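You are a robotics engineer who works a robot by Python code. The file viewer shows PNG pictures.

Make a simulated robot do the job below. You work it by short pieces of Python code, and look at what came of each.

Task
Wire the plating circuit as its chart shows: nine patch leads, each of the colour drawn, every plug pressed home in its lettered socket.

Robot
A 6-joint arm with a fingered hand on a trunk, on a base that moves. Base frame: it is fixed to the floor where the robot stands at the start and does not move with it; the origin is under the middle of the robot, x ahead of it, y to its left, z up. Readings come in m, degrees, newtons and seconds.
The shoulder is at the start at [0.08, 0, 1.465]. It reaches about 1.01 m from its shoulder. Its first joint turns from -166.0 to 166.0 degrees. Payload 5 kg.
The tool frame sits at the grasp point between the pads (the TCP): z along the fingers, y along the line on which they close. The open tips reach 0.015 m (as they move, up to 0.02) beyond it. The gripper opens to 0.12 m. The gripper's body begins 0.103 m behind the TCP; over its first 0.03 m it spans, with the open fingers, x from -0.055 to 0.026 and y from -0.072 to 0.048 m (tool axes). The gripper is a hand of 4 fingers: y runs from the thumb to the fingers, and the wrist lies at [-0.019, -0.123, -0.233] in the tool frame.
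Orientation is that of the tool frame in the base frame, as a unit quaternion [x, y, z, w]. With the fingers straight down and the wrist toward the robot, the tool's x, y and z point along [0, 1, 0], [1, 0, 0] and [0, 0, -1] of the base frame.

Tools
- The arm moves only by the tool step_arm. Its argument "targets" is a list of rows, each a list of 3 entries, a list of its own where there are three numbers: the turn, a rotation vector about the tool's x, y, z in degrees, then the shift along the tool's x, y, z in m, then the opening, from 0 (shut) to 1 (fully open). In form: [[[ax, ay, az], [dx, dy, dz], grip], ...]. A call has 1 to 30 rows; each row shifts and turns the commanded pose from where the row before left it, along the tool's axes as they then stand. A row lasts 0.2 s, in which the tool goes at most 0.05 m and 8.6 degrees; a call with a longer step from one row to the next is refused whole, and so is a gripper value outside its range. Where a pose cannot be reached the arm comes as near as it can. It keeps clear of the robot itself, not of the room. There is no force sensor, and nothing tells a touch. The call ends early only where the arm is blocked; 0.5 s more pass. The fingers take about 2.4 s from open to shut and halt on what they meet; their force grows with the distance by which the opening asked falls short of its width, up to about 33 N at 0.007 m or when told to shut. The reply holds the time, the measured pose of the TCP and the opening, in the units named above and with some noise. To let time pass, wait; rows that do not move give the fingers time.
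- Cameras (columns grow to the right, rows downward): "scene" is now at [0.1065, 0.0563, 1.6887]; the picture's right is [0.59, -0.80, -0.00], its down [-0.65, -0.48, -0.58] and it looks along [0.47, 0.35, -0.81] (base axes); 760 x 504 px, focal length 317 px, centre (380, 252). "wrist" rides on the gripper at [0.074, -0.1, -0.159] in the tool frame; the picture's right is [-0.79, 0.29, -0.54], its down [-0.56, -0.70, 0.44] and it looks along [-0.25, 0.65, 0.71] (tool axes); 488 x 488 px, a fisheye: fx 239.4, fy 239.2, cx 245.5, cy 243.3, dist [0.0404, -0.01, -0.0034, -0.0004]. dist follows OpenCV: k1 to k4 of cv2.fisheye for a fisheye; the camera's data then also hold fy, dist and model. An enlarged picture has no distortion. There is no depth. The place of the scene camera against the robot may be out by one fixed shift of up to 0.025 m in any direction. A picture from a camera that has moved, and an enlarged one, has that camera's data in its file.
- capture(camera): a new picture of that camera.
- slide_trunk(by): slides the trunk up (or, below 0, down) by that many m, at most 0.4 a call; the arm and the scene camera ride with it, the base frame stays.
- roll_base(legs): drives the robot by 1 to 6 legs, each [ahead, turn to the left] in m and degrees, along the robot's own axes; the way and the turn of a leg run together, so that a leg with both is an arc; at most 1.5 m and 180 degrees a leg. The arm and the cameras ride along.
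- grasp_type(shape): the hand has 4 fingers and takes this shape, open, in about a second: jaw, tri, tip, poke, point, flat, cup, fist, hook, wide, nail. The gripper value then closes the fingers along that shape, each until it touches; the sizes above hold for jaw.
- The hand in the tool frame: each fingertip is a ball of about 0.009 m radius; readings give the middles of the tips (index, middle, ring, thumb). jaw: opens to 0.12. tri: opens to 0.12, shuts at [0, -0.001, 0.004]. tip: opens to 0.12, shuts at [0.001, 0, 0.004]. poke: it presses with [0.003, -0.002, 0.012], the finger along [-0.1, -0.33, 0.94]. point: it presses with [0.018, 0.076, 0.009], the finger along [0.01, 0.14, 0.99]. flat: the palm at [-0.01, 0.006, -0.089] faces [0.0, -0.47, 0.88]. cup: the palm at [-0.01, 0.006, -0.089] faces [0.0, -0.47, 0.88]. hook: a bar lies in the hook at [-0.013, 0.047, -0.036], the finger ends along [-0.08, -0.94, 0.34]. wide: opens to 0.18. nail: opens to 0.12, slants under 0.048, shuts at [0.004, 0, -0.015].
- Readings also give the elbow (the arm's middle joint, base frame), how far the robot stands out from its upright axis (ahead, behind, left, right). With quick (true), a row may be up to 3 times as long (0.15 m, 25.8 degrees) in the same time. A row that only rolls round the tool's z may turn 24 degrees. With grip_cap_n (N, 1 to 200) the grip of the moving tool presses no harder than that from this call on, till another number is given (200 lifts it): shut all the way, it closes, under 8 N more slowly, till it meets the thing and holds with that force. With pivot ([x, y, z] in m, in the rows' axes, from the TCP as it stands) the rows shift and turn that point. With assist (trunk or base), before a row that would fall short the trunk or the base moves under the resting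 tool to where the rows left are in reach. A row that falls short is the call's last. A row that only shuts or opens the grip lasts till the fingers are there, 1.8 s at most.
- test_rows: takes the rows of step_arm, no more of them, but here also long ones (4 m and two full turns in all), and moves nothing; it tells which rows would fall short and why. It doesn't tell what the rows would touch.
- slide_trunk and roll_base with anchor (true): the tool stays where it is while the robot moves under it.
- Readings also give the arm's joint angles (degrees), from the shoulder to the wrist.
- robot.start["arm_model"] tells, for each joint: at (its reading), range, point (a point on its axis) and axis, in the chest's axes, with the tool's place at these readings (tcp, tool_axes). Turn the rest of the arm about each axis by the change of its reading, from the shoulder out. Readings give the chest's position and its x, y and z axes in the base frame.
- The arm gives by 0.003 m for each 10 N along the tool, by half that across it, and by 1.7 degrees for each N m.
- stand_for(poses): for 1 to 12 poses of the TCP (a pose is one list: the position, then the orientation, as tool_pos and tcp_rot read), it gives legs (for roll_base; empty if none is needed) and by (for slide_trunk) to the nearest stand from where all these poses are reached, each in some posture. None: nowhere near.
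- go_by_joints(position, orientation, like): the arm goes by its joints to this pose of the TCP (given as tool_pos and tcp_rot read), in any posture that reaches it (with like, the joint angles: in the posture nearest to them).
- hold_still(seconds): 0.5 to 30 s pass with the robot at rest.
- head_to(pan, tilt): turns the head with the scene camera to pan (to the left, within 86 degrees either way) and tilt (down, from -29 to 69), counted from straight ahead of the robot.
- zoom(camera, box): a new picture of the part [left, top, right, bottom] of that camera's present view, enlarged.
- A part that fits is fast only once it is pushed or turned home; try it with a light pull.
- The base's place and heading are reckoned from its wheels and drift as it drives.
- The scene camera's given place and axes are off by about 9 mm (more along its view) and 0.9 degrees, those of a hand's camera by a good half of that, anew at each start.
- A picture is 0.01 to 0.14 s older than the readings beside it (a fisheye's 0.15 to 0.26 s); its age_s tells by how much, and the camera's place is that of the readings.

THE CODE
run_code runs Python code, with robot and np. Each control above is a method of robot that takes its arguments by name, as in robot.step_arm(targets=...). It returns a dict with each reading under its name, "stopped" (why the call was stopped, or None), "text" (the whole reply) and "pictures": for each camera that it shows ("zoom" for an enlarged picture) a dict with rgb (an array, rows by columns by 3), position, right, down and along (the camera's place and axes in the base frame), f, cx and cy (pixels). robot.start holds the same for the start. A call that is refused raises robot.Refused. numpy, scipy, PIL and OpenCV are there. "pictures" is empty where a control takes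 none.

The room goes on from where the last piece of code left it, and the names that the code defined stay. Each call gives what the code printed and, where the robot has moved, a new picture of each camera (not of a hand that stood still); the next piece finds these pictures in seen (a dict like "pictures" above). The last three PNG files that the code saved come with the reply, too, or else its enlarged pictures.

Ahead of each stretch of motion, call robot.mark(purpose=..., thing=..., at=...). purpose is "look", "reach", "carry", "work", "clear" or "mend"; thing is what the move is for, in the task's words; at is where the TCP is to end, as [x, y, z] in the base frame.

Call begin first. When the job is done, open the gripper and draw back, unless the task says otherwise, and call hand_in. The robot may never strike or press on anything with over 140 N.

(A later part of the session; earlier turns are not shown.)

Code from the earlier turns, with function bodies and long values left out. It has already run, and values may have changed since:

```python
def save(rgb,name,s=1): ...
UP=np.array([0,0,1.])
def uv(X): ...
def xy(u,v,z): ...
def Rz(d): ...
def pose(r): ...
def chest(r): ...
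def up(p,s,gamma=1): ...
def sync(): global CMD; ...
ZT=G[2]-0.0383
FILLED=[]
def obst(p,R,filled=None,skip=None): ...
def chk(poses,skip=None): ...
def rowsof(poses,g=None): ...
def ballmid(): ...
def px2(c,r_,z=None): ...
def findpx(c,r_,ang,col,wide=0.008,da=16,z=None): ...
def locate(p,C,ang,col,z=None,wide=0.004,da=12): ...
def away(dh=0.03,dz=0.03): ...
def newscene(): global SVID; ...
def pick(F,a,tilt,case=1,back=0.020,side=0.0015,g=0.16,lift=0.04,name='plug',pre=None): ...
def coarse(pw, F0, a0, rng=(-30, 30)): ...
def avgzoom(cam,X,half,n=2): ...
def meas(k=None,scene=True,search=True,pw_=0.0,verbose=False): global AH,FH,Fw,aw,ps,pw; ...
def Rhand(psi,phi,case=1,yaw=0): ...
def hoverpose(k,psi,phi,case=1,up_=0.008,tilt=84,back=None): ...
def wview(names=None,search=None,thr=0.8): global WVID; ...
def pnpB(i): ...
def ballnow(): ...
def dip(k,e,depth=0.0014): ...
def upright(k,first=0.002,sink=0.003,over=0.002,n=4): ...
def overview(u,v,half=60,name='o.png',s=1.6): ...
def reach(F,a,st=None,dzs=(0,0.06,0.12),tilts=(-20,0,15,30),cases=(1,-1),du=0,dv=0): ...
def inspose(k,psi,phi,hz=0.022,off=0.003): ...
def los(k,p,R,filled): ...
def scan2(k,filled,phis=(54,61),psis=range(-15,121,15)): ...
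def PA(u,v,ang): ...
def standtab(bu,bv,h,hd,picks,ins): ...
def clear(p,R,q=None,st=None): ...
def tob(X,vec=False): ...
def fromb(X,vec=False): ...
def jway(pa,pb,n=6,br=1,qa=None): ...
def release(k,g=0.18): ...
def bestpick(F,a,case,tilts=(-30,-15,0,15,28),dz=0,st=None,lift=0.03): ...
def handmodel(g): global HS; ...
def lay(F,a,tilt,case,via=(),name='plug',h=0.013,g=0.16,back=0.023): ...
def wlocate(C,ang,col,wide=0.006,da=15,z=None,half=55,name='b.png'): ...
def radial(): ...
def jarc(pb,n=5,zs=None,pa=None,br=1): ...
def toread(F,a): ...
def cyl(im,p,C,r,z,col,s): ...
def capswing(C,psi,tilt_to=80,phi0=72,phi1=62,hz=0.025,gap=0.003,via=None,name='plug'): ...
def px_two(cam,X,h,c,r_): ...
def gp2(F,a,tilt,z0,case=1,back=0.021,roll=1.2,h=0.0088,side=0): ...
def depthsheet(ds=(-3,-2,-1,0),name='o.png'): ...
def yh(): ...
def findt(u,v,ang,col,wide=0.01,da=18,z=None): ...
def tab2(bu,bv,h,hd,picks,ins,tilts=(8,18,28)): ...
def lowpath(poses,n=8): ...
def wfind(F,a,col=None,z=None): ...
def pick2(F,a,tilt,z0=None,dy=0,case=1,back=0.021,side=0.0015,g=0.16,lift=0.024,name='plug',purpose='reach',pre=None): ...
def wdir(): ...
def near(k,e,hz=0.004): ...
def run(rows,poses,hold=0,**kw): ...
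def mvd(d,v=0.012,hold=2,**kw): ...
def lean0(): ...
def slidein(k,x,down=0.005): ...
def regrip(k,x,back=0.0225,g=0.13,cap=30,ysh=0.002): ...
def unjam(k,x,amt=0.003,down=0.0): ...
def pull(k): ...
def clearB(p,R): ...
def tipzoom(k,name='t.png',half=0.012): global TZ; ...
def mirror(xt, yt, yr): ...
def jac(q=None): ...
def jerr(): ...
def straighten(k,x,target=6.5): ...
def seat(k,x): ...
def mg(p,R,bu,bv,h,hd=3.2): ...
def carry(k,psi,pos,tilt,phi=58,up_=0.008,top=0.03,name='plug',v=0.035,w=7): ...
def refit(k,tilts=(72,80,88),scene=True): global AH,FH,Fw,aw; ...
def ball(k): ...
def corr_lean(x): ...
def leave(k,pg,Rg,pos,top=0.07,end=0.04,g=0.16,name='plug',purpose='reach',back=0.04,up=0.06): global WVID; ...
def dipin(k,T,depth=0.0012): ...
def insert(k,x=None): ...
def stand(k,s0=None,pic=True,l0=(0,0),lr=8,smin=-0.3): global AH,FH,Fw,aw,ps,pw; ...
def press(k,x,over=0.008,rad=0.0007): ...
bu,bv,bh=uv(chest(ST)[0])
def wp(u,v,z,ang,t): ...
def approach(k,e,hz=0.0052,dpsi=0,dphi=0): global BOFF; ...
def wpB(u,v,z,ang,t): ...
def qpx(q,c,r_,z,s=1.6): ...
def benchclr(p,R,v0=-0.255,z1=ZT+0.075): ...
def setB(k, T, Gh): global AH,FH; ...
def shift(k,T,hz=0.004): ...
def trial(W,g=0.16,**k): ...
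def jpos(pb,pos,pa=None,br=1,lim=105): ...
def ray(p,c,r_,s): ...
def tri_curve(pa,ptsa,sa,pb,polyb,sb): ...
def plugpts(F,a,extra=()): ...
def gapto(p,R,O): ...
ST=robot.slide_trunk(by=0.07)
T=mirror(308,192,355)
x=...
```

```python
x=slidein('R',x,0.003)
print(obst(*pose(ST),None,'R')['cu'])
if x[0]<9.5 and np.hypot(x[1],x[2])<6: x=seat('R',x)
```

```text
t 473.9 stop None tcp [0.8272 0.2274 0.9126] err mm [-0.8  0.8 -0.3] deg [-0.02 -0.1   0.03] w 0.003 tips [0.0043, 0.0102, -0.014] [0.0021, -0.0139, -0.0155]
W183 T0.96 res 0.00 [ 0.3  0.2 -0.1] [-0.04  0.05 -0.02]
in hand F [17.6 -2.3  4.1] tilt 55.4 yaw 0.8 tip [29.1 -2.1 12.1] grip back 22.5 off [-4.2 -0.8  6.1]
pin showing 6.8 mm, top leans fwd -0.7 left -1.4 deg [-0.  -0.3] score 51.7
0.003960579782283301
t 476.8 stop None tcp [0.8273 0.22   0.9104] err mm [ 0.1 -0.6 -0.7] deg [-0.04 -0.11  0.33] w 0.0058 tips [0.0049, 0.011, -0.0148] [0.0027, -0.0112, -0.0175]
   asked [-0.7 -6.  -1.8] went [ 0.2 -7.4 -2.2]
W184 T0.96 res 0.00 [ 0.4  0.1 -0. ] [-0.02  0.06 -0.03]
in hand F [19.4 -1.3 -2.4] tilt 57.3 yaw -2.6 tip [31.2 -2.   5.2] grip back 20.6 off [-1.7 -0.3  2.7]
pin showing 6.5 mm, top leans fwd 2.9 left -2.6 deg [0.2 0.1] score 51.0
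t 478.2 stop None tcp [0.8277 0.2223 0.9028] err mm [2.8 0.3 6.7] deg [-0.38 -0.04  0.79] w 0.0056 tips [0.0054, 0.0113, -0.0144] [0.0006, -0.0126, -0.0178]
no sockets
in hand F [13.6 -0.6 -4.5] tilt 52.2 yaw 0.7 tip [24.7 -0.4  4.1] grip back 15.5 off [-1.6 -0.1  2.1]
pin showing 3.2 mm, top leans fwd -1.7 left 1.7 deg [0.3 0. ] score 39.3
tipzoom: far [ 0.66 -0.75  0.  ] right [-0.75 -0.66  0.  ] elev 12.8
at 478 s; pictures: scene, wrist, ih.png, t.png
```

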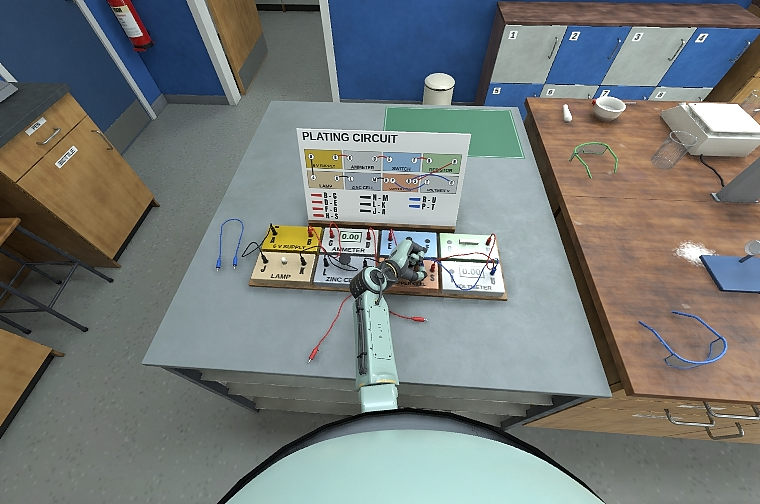

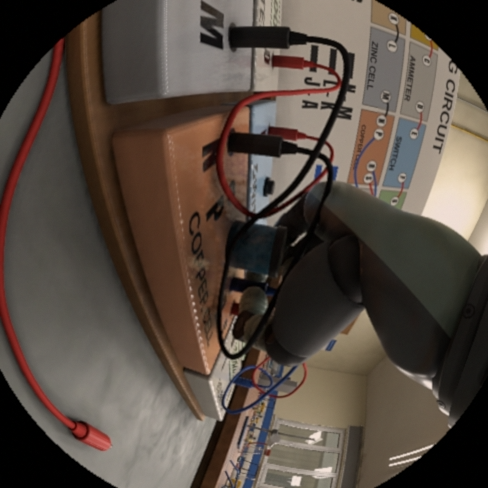

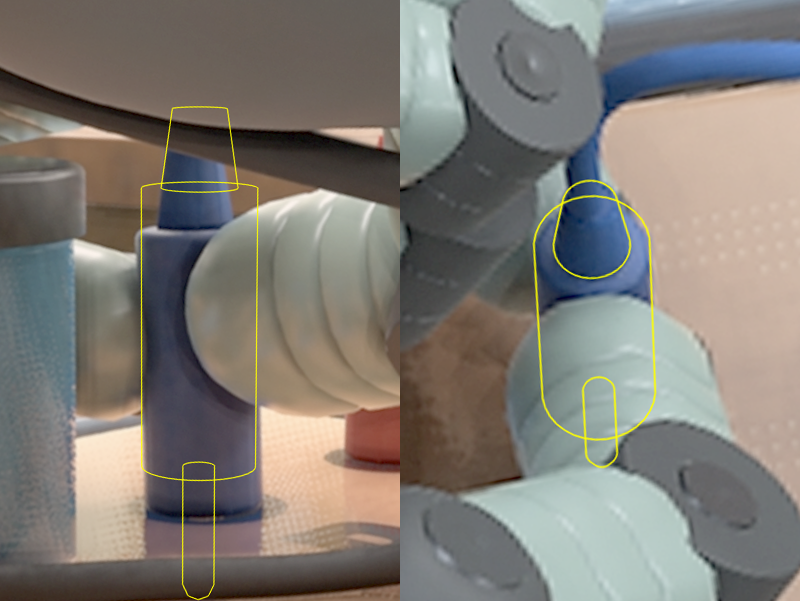

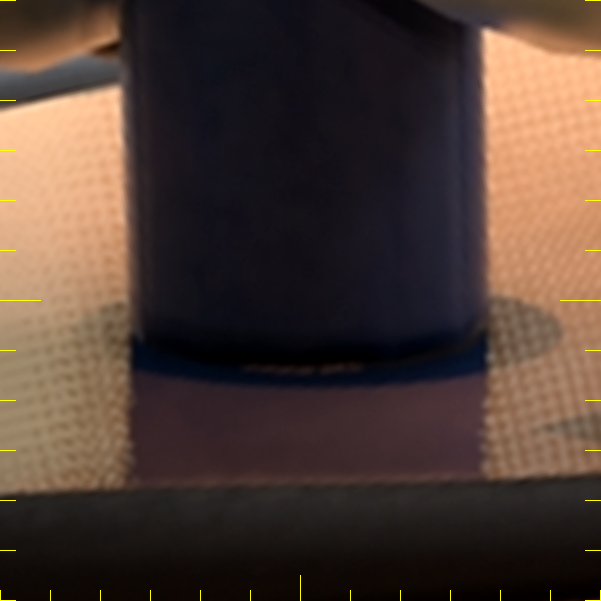

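```python
x=pull('R');tipzoom('R',half=0.01)
q=overview(0.84,0.15,60)
```

```text
t 480.5 stop None tcp [0.8271 0.2226 0.9074] err mm [ 0.5  0.5 -0.4] deg [ 0.03 -0.07  0.12] w 0.0049 tips [0.0044, 0.012, -0.0138] [0.0039, -0.014, -0.0156]
hand rose 4.6
no sockets
in hand F [20.6 -1.1  1.7] tilt 55.2 yaw 0.5 tip [32.1 -0.9  9.7] grip back 22.8 off [-2.3 -0.3  3.4]
pin showing 0.5 mm, top leans fwd -0.4 left -1.1 deg [ 0.5 -0.1] score 43.8
R holds
tipzoom: far [ 0.66 -0.75  0.  ] right [-0.75 -0.66  0.  ] elev 14.9
at 481 s; pictures: scene, wrist, ih.png, t.png, o.png
```

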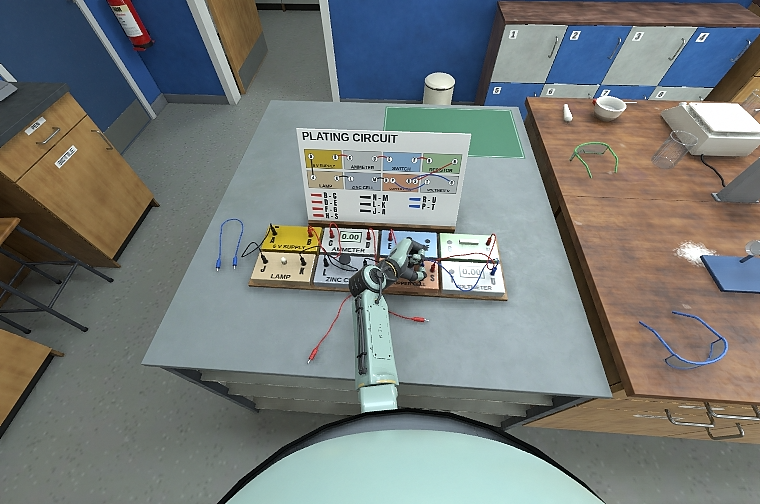

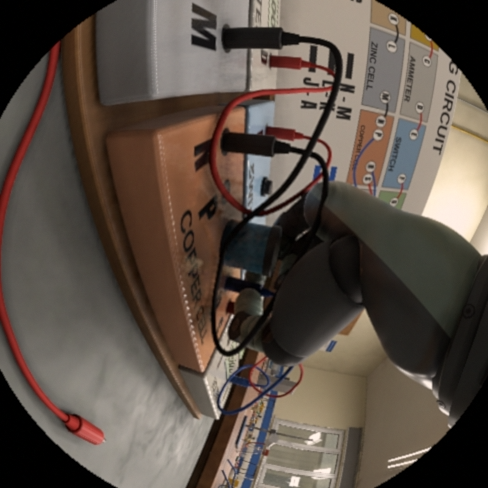

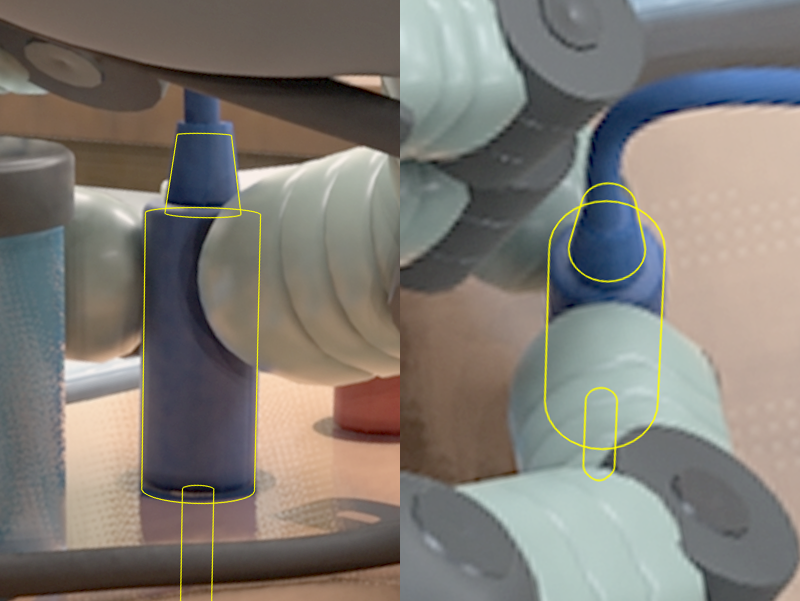

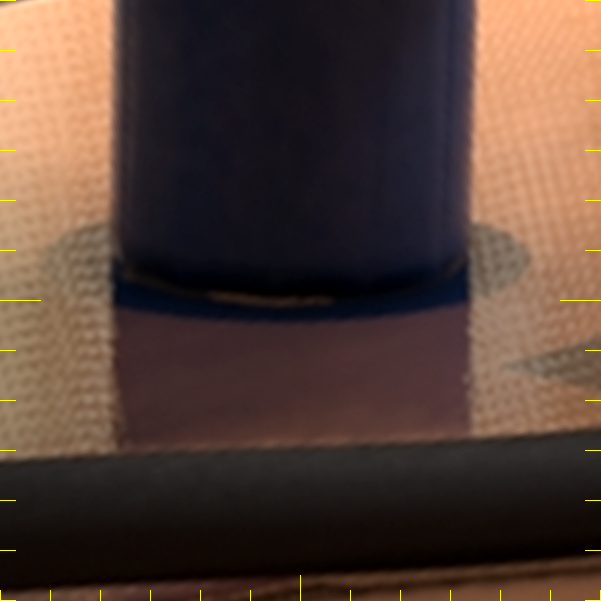

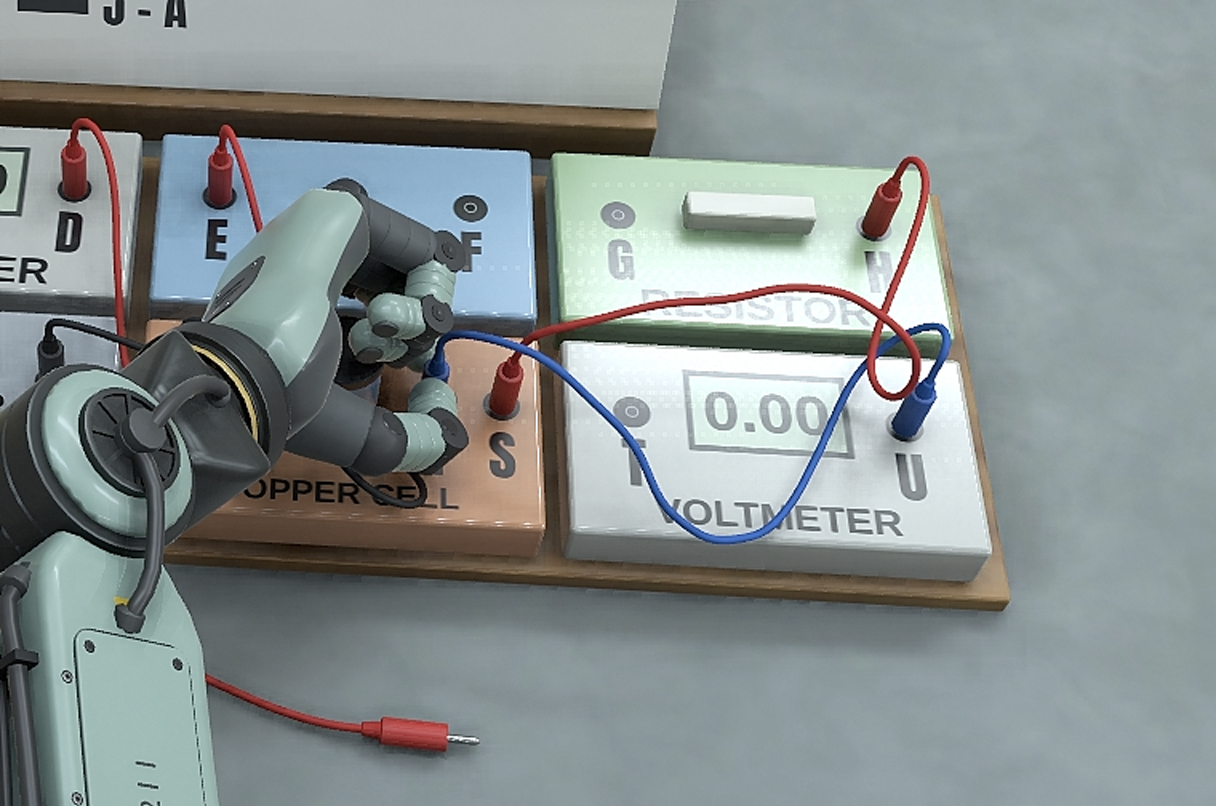

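```python
for k in 'TP':scan2(k,FILLED,phis=(52,58,66),psis=range(-30,136,15))
for k in 'GF':scan2(k,FILLED+['T','P'],phis=(52,58,64),psis=range(15,136,15))
for h in (1.3,1.4,1.5):print(h,[(psi,mg(*inspose('T',psi,66),bu,bv,h)) for psi in (60,90,105,120,135)])
F1a,a1a,im=findt(0.818,0.875,193,'b',wide=0.006,da=8);F1b,a1b,im2=findt(0.830,0.825,193,'b',wide=0.006,da=8)
q=overview(0.86,0.82,40)
```

```text
T 52 -15:[S 10 b12 c99 L9] 0:[R 19 b12 c99 L23] 15:[S 11 b12 c99 L35] 30:[S 3 b12 c99 L44] 90:[S 4 b12 c99 L61] 105:[S 12 b12 c99 L63] 120:[S 19 b12 c99 L54] 135:[S 28 b12 c99 L25]
T 58 -15:[R 5 b12 c99 L9] 0:[R 11 b12 c99 L23] 15:[S 7 b12 c99 L35] 30:[S -2 b12 c99 L44] 90:[S 5 b12 c99 L61] 105:[S 12 b12 c99 L64] 120:[S 20 b12 c99 L54] 135:[U 26 b12 c99 L25]
T 66 0:[R -1 b11 c99 L23] 15:[R -2 b11 c99 L35] 90:[S 6 b11 c99 L61] 105:[S 12 b11 c99 L64] 120:[S 20 b11 c99 L54] 135:[U 22 b11 c99 L25]
P 52 -15:[N 9 b12 c99 L2] 0:[N 8 b12 c99 L10] 15:[N 7 b12 c99 L17] 30:[N 6 b12 c99 L22] 45:[N 3 b12 c99 L26] 60:[N -4 b12 c99 L25]
P 58 -15:[M 5 b12 c99 L2] 0:[N 5 b12 c99 L10] 15:[N 4 b12 c99 L17] 30:[N 3 b12 c99 L22] 45:[N 1 b12 c99 L26]
P 66 0:[M -1 b11 c99 L10] 15:[M -2 b11 c99 L17] 30:[M -2 b11 c99 L22] 45:[N -2 b11 c99 L26]
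G 52 15:[cu 3 b12 c15 L6] 30:[res1 24 b12 c25 L0] 45:[res1 21 b12 c35 L21] 60:[res1 15 b12 c43 L0] 75:[res1 9 b12 c51 L22] 90:[res1 2 b12 c59 L28] 105:[res1 0 b12 c55 L2] 120:[res1 0 b12 c44 L15] 135:[res1 3 b12 c33 L6]
G 58 15:[cu -2 b12 c15 L0] 30:[S 22 b12 c26 L0] 45:[T 17 b12 c36 L21] 60:[T 13 b12 c43 L0] 75:[res1 9 b12 c52 L22] 90:[res1 1 b12 c61 L28] 105:[res1 -0 b12 c55 L1] 120:[res1 -0 b12 c44 L15] 135:[res1 2 b12 c33 L6]
G 64 30:[S 12 b-2 c27 L0] 45:[S 8 b11 c36 L22] 60:[T 6 b11 c44 L0] 75:[T 3 b11 c52 L22] 90:[res1 1 b-3 c61 L28] 120:[res1 -1 b6 c44 L15] 135:[res1 2 b11 c33 L6]
F 52 15:[N 8 b12 c15 L1] 30:[btn 24 b12 c25 L0] 45:[btn 17 b12 c35 L3] 60:[btn 13 b12 c43 L6] 75:[btn 10 b12 c51 L11] 90:[btn 10 b12 c59 L0] 105:[btn 14 b12 c55 L22] 120:[U -2 b12 c44 L27] 135:[H 26 b12 c33 L29]
F 58 15:[N 8 b12 c15 L1] 30:[cu 17 b12 c26 L0] 45:[btn 15 b12 c36 L4] 60:[btn 11 b12 c43 L6] 75:[btn 10 b12 c52 L11] 90:[btn 10 b12 c61 L0] 105:[btn 14 b12 c55 L22] 135:[S 25 b12 c33 L26]
F 64 30:[cu 10 b-2 c27 L0] 45:[cu 8 b11 c36 L3] 60:[R 4 b11 c44 L6] 75:[S 4 b11 c52 L11] 90:[S 5 b-3 c61 L0]
1.3 [(60, '19[J2 2 J4 114]'), (90, '31[J2 15 J4 98]'), (105, '17[J2 23 J4 86]'), (120, '5[J2 32 J4 71]'), (135, '-6[J2 42 J4 52]')]
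1.4 [(60, '16[J2 -0 J4 100]'), (90, '21[J2 13 J4 84]'), (105, '12[J2 22 J4 71]'), (120, '1[J2 32 J4 53]'), (135, '-')]
1.5 [(60, '17[J2 1 J4 82]'), (90, '3[J2 15 J4 64]'), (105, '-7[J2 26 J4 46]'), (120, '-'), (135, '-')]
plug [0.8165 0.8753 0.8568] ang 193.4 score 25.6 shift [-1.5  0.4  0. ]
plug [0.8286 0.8251 0.8568] ang 193.1 score 26.0 shift [-1.4  0.1  0. ]
at 481 s; pictures: o.png
```

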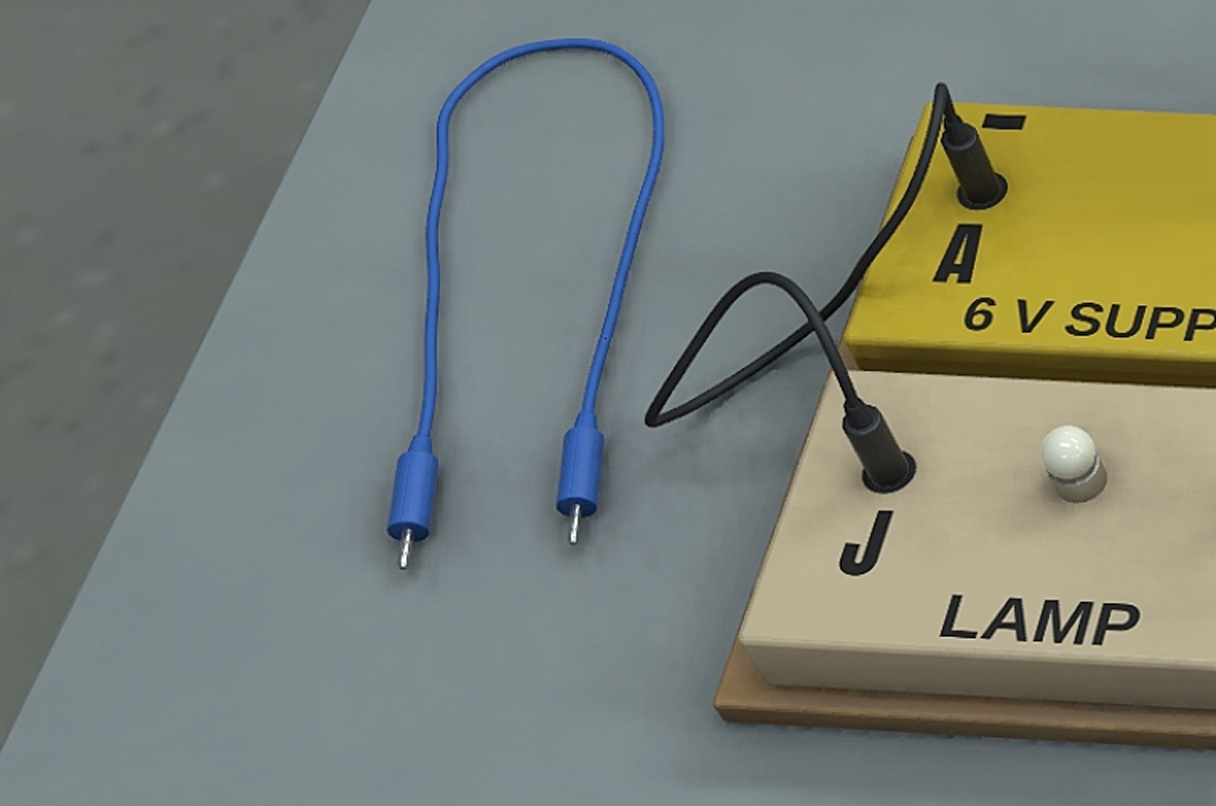

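```python
F,a=F1b,a1b;handmodel(0.14)
print(chest(ST),uv(chest(ST)[0]))
for dy in (-18,-24,-30):
    for t in (0,4,8):
        pr=gp2(F-a*0.021,Rz(dy)@a,t,ZT,case=1,back=0)
        print(dy,t,clearB(*pr),[(h,mg(*pr,bu,bv,h)) for h in (1.16,1.20,1.24,1.28)])
print('left stands')
for (u_,v_) in ((0.185,0.42),(0.185,0.53),(0.185,0.62)):
  for h in (1.28,1.34,1.40):
    print(u_,v_,h,[(t,mg(*gp2(F-a*0.021,Rz(-20)@a,t,ZT,case=1,back=0),u_,v_,h)) for t in (4,8,12,16,20)])
handmodel(0)
```

```text
(array([0.111 , 0.3329, 1.4908]), np.float64(15.242555492384874)) [0.1778 0.3025 1.4908]
-18 0 module 14.8(12) plate 7.5(10) [(1.16, '34[J2 64 J4 41]'), (1.2, '35[J2 63 J4 37]'), (1.24, '29[J2 63 J4 31]'), (1.28, '-')]
-18 4 module 14.6(12) plate 7.4(10) [(1.16, '31[J2 68 J4 33]'), (1.2, '25[J2 68 J4 27]'), (1.24, '-'), (1.28, '-')]
-18 8 module 14.3(12) plate 7.4(10) [(1.16, '-'), (1.2, '-'), (1.24, '-'), (1.28, '-')]
-24 0 module 15.5(12) plate 8.1(10) [(1.16, '34[J2 62 J4 47]'), (1.2, '38[J2 60 J4 44]'), (1.24, '38[J2 59 J4 40]'), (1.28, '30[J2 59 J4 32]')]
-24 4 module 15.0(12) plate 8.0(10) [(1.16, '34[J2 64 J4 42]'), (1.2, '36[J2 63 J4 38]'), (1.24, '29[J2 63 J4 31]'), (1.28, '-')]
-24 8 module 14.5(12) plate 7.9(10) [(1.16, '32[J2 67 J4 34]'), (1.2, '26[J2 67 J4 28]'), (1.24, '-'), (1.28, '-')]
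-30 0 module 16.8(12) plate 9.2(10) [(1.16, '34[J2 59 J4 52]'), (1.2, '38[J2 57 J4 50]'), (1.24, '43[J2 56 J4 46]'), (1.28, '38[J2 56 J4 40]')]
-30 4 module 16.0(12) plate 9.1(10) [(1.16, '34[J2 61 J4 48]'), (1.2, '39[J2 59 J4 45]'), (1.24, '38[J2 58 J4 40]'), (1.28, '31[J2 59 J4 33]')]
-30 8 module 15.3(12) plate 8.9(10) [(1.16, '35[J2 63 J4 43]'), (1.2, '37[J2 62 J4 39]'), (1.24, '31[J2 62 J4 33]'), (1.28, '19[J2 64 J4 21]')]
left stands
0.185 0.42 1.28 [(4, '30[J2 47 J4 56]'), (8, '30[J2 50 J4 50]'), (12, '30[J2 53 J4 43]'), (16, '31[J2 57 J4 34]'), (20, '-')]
0.185 0.42 1.34 [(4, '38[J2 47 J4 46]'), (8, '37[J2 51 J4 39]'), (12, '26[J2 56 J4 28]'), (16, '-'), (20, '-')]
0.185 0.42 1.4 [(4, '27[J2 50 J4 29]'), (8, '-'), (12, '-'), (16, '-'), (20, '-')]
0.185 0.53 1.28 [(4, '20[J2 41 J4 68]'), (8, '19[J2 43 J4 64]'), (12, '18[J2 45 J4 59]'), (16, '18[J2 48 J4 53]'), (20, '18[J2 51 J4 46]')]
0.185 0.53 1.34 [(4, '27[J2 39 J4 61]'), (8, '26[J2 42 J4 56]'), (12, '26[J2 45 J4 50]'), (16, '26[J2 48 J4 42]'), (20, '27[J2 53 J4 32]')]
0.185 0.53 1.4 [(4, '35[J2 39 J4 51]'), (8, '35[J2 43 J4 44]'), (12, '33[J2 47 J4 35]'), (16, '-'), (20, '-')]
0.185 0.62 1.28 [(4, '14[J2 38 J4 74]'), (8, '12[J2 40 J4 69]'), (12, '11[J2 42 J4 64]'), (16, '11[J2 45 J4 59]'), (20, '10[J2 47 J4 53]')]
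0.185 0.62 1.34 [(4, '20[J2 36 J4 67]'), (8, '19[J2 39 J4 62]'), (12, '18[J2 41 J4 56]'), (16, '18[J2 44 J4 50]'), (20, '18[J2 48 J4 42]')]
0.185 0.62 1.4 [(4, '28[J2 36 J4 57]'), (8, '27[J2 39 J4 51]'), (12, '27[J2 42 J4 44]'), (16, '28[J2 47 J4 34]'), (20, '-')]
at 481 s; pictures: none, as the robot has not moved
```

```python
DY,TL=-24,8;name='first plug of blue lead P-T';DH=0.31
pg,Rg=gp2(F1b-a1b*0.021,Rz(DY)@a1b,TL,ZT,case=1,back=0)
p,R,h=release('R',g=0.17);handmodel(0.17)
p1=(p+h*0.002+UP*0.025,R);p2=(p+h*0.015+UP*0.08,R)
W=[p1,p2]+jpos((pg+UP*(DH+0.075),Rg),[(0.80,0.33,1.06),(0.80,0.50,1.14),(0.82,0.67,1.20)],pa=p2)
rows,poses=trial(W,0.14,w=8,v=0.048,gspan=(0.3,0.8));lowpath(poses);chk(poses,'R')
```

```text
t 482.1 stop None tcp [0.8261 0.2226 0.9074] err mm [-0.4  0.5 -0.4] deg [0.08 0.02 0.09] w 0.0214 tips [0.0044, 0.0212, -0.0153] [0.0038, -0.0195, -0.0171]
plan: rows 20 margin 8 jump 2 min|j6| 54 clear [0.014 0.118 0.014] qend [-29.  70.   0.  38.  32. -85. -40.]
[0.826  0.2232 0.9152] [ -6.   6.   0.  87. -52. -54.  -3.] 22 [0.022 0.118 0.021]
[0.8237 0.2359 0.9758] [ -8.   6.   0.  97. -48. -62. -12.] 23 [0.083 0.12  0.082]
[0.8076 0.3014 1.0372] [-10.   9.   0. 111. -31. -79. -27.] 25 [0.144 0.141 0.144]
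[0.8    0.3826 1.0847] [-14.  16.   0. 116. -20. -94. -31.] 21 [0.192 0.153 0.193]
[0.8007 0.4685 1.1244] [ -19.   24.    0.  114.  -12. -103.  -31.] 12 [0.218 0.155 0.234]
[0.8068 0.5561 1.1597] [ -22.   33.    0.  107.   -2. -107.  -28.] 8 [0.247 0.15  0.271]
[0.8176 0.6451 1.1899] [ -25.   42.    0.   95.    9. -106.  -26.] 9 [0.291 0.143 0.303]
[0.8323 0.7348 1.2114] [ -27.   52.    0.   76.   20. -100.  -29.] 15 [0.328 0.163 0.327]
[0.8448 0.8002 1.223 ] [-28.  62.   0.  55.  28. -91. -35.] 24 [0.344 0.193 0.342]
[0.85   0.8278 1.2278] [-29.  69.   0.  40.  32. -86. -40.] 29 [0.35  0.206 0.35 ]
(0.83 0.22 0.021) (0.82 0.24 0.082) (0.81 0.30 0.144) (0.80 0.38 0.192) (0.80 0.47 0.233) (0.81 0.56 0.270) (0.82 0.65 0.303) (0.83 0.73 0.327) (0.84 0.80 0.340) (0.85 0.83 0.345)
nearest obstacle cu 9
at 482 s; pictures: scene, wrist
```

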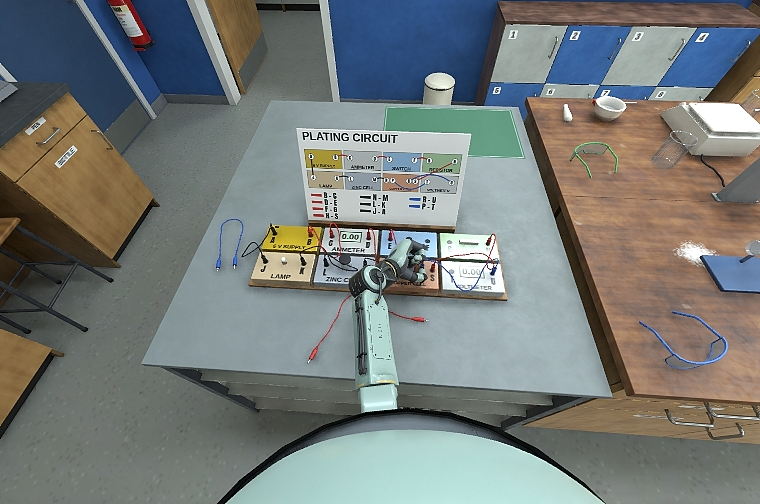

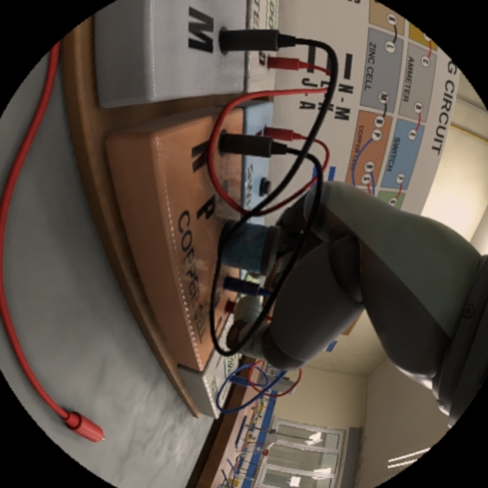

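```python
robot.mark(purpose='reach',thing=name,at=pg.tolist());run(rows,poses,hold=2);sync();handmodel(0.14);WVID=None;newscene()
qT1=overview(0.835,0.13,36,'T1.png');qP1=overview(0.835,0.31,30,'P1.png')
print(uv(np.array(ST['elbow'])),uv(np.array(ST['tool_pos'])))
```

```text
t 486.6 stop None tcp [0.851  0.8311 1.2281] err mm [ 0.5  0.7 -0.2] deg [ 0.09  0.14 -0.01] w 0.018 tips [0.0041, 0.0183, -0.0139] [0.0028, -0.0173, -0.0163]
S187 3 [-1.  -1.7 -0.1] [-0.09  0.06  0.05]
[0.5925 0.5187 1.3901] [0.851  0.8311 1.2281]
at 487 s; pictures: scene, wrist, T1.png, P1.png
```

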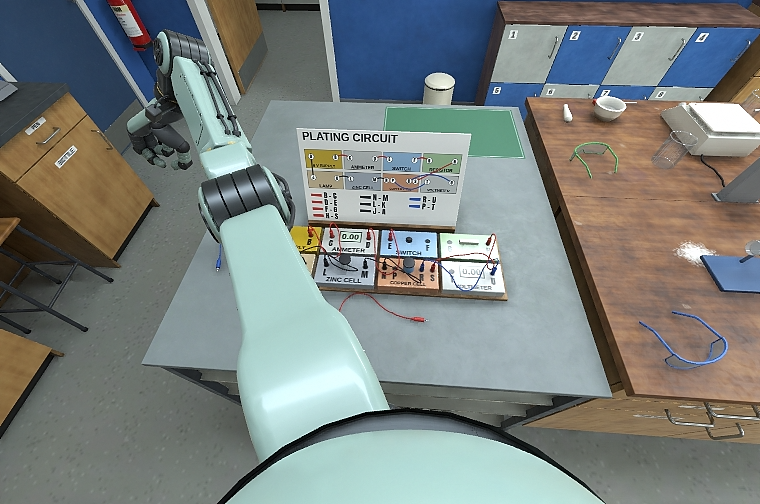

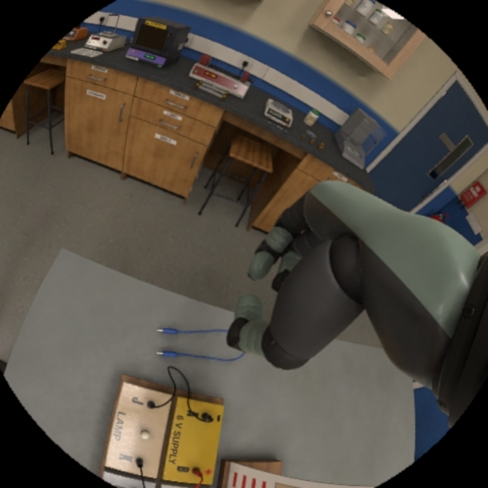

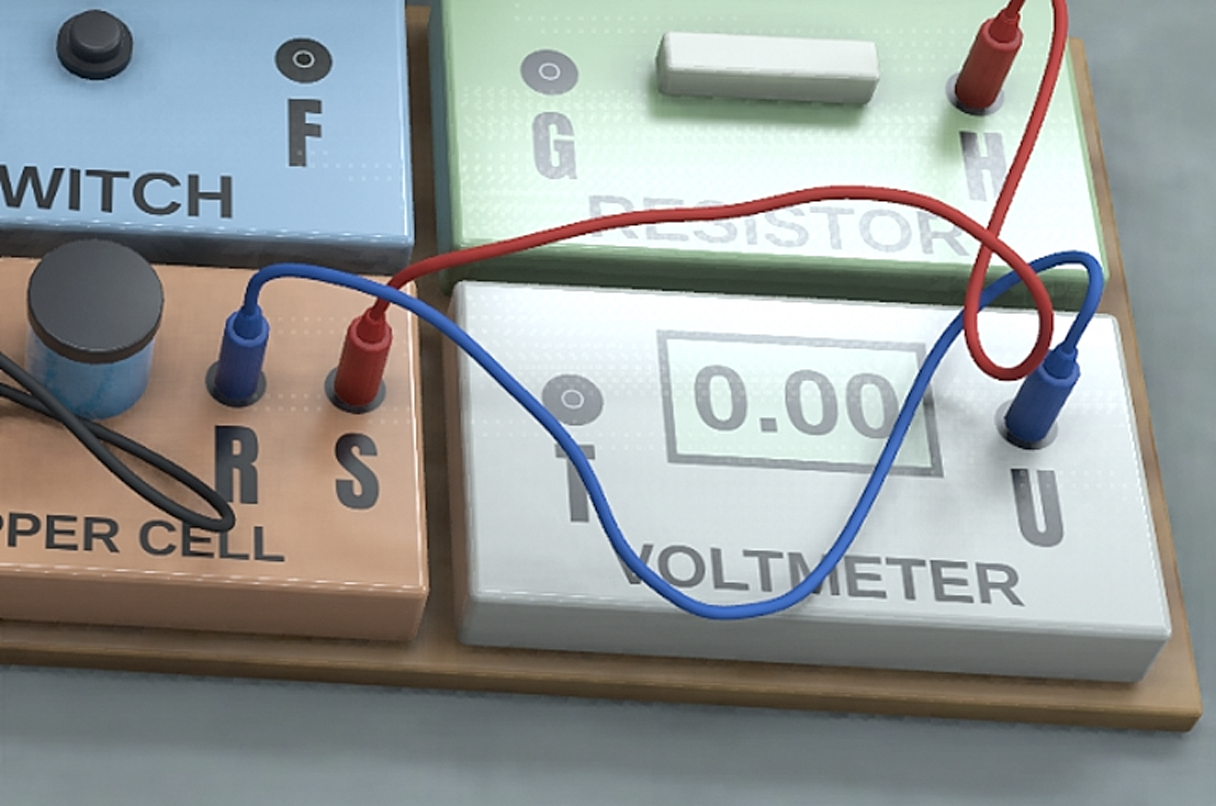

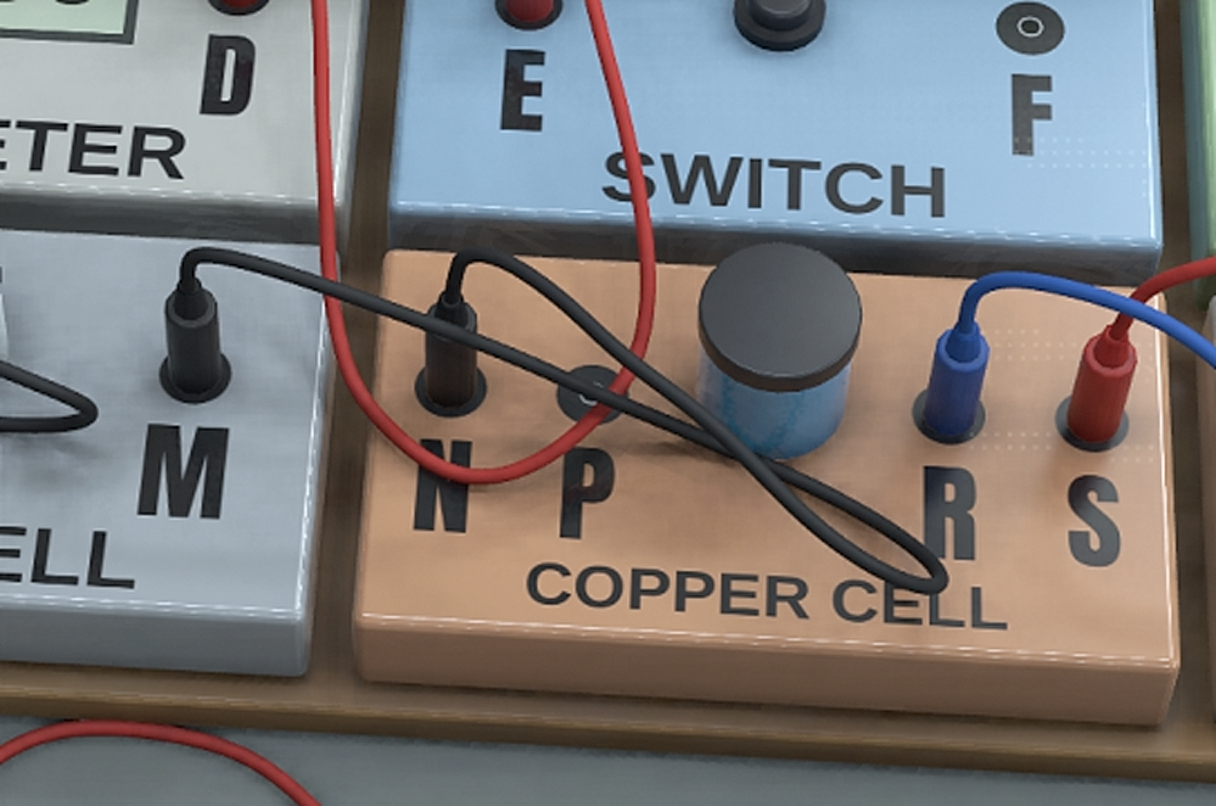

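```python
w=avgzoom('wrist',xy(0.86,0.79,0.89),42,2);save(up(w,2,.8),'w.png')
```

```text
at 487 s; pictures: w.png
```

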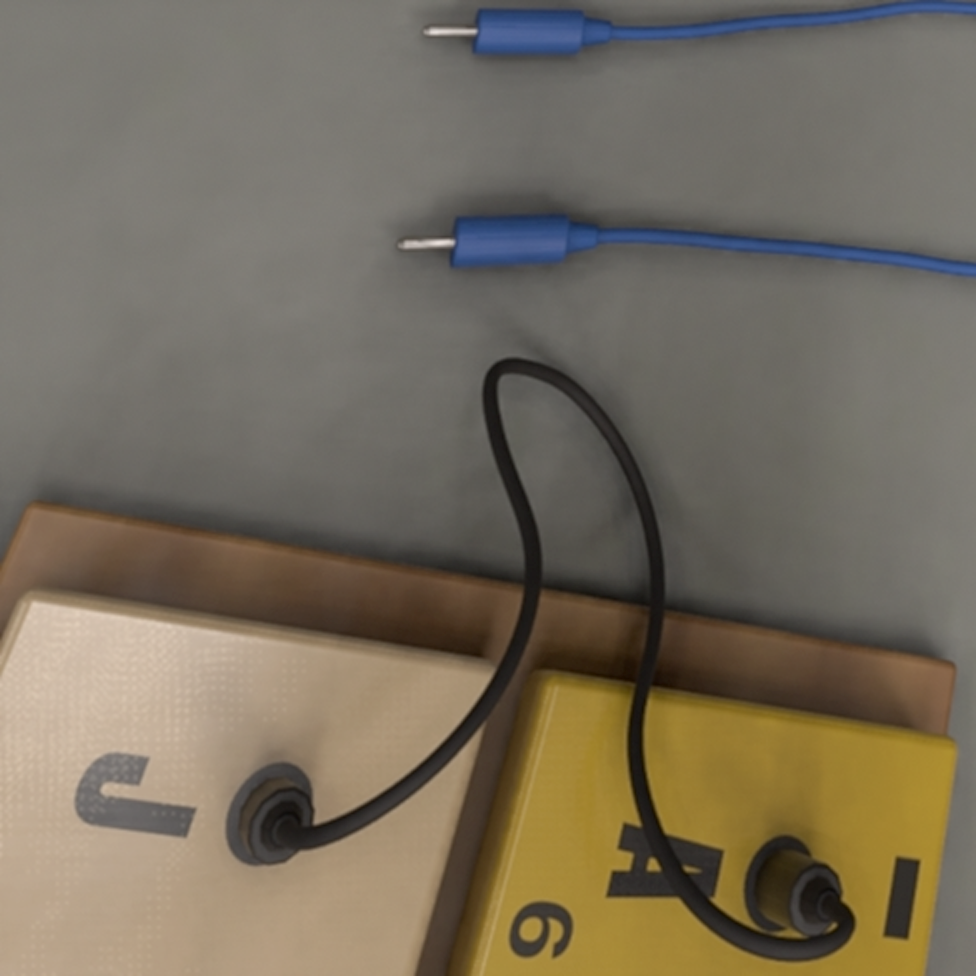

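```python
JA=tri_curve(w,[(400,790),(490,700),(532,590),(515,480),(492,390)],2,q,np.array([(845,390),(815,315),(775,278),(740,285),(690,350),(652,420)]),1.6)
JA+=tri_curve(w,[(520,366),(590,405),(645,510),(657,620)],2,q,np.array([(652,420),(680,412),(740,375),(810,330),(860,275)]),1.6)
O=np.array([np.r_[x_,0.0018] for x,y in zip(JA,JA[1:]) for x_ in np.linspace(x,y,6)])
for du,dz in [(0,0.075),(0,0.05),(0,0.03),(0,0.015),(0,0),(0.02,0.075),(0.02,0.05),(0.02,0.03),(0.02,0.015),(0.01,0.012)]:
    print(du,dz,gapto(pg+a1b*du+UP*dz,Rg,O),clearB(pg+a1b*du+UP*dz,Rg))
```

```text
(400, 790) [0.843 0.721 0.949] h 59 err 0.8
(490, 700) [0.857 0.736 0.94 ] h 50 err 0.0
(532, 590) [0.859 0.754 0.937] h 48 err 0.0
(515, 480) [0.853 0.773 0.916] h 26 err 0.4
(492, 390) [0.846 0.791 0.891] h 2 err 0.5
(520, 366) [0.853 0.799 0.874] h -15 err 0.1
(590, 405) [0.875 0.796 0.856] h -33 err 0.2
(645, 510) [0.896 0.776 0.857] h -33 err 0.2
(657, 620) [0.9   0.754 0.877] h -13 err 0.3
0 0.075 (12.5, (10, 15)) module 49.5(10) plate 69.4(10)
0 0.05 (-1.8, (10, 19)) module 30.8(10) plate 45.4(10)
0 0.03 (-6.0, (9, 23)) module 22.1(10) plate 27.2(10)
0 0.015 (-6.2, (12, 19)) module 18.8(11) plate 15.3(10)
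0 0 (-8.1, (14, 17)) module 14.5(12) plate 7.9(10)
0.02 0.075 (25.1, (10, 15)) module 47.1(10) plate 68.3(10)
0.02 0.05 (16.3, (10, 19)) module 27.2(10) plate 44.0(10)
0.02 0.03 (10.0, (9, 23)) module 17.5(10) plate 25.1(10)
0.02 0.015 (11.0, (14, 16)) module 14.3(11) plate 12.2(10)
0.01 0.012 (2.8, (13, 17)) module 15.9(11) plate 11.5(10)
at 487 s; pictures: none, as the robot has not moved
```

```python
ST=robot.slide_trunk(by=-DH);print(ST['stopped'],uv(np.array(ST['tool_pos'])));sync();WVID=None;newscene()
F2,a2=wfind(F1b,a1b)
qT2=overview(0.835,0.13,44,'T2.png');qP2=overview(0.835,0.31,38,'P2.png')
```

```text
None [0.8516 0.832  0.9166]
scene: few sockets 2
wrist fit shift [1.4 0.7 0. ] dang 1.9 score 22.9
at 491 s; pictures: scene, wrist, b.png, T2.png, P2.png
```

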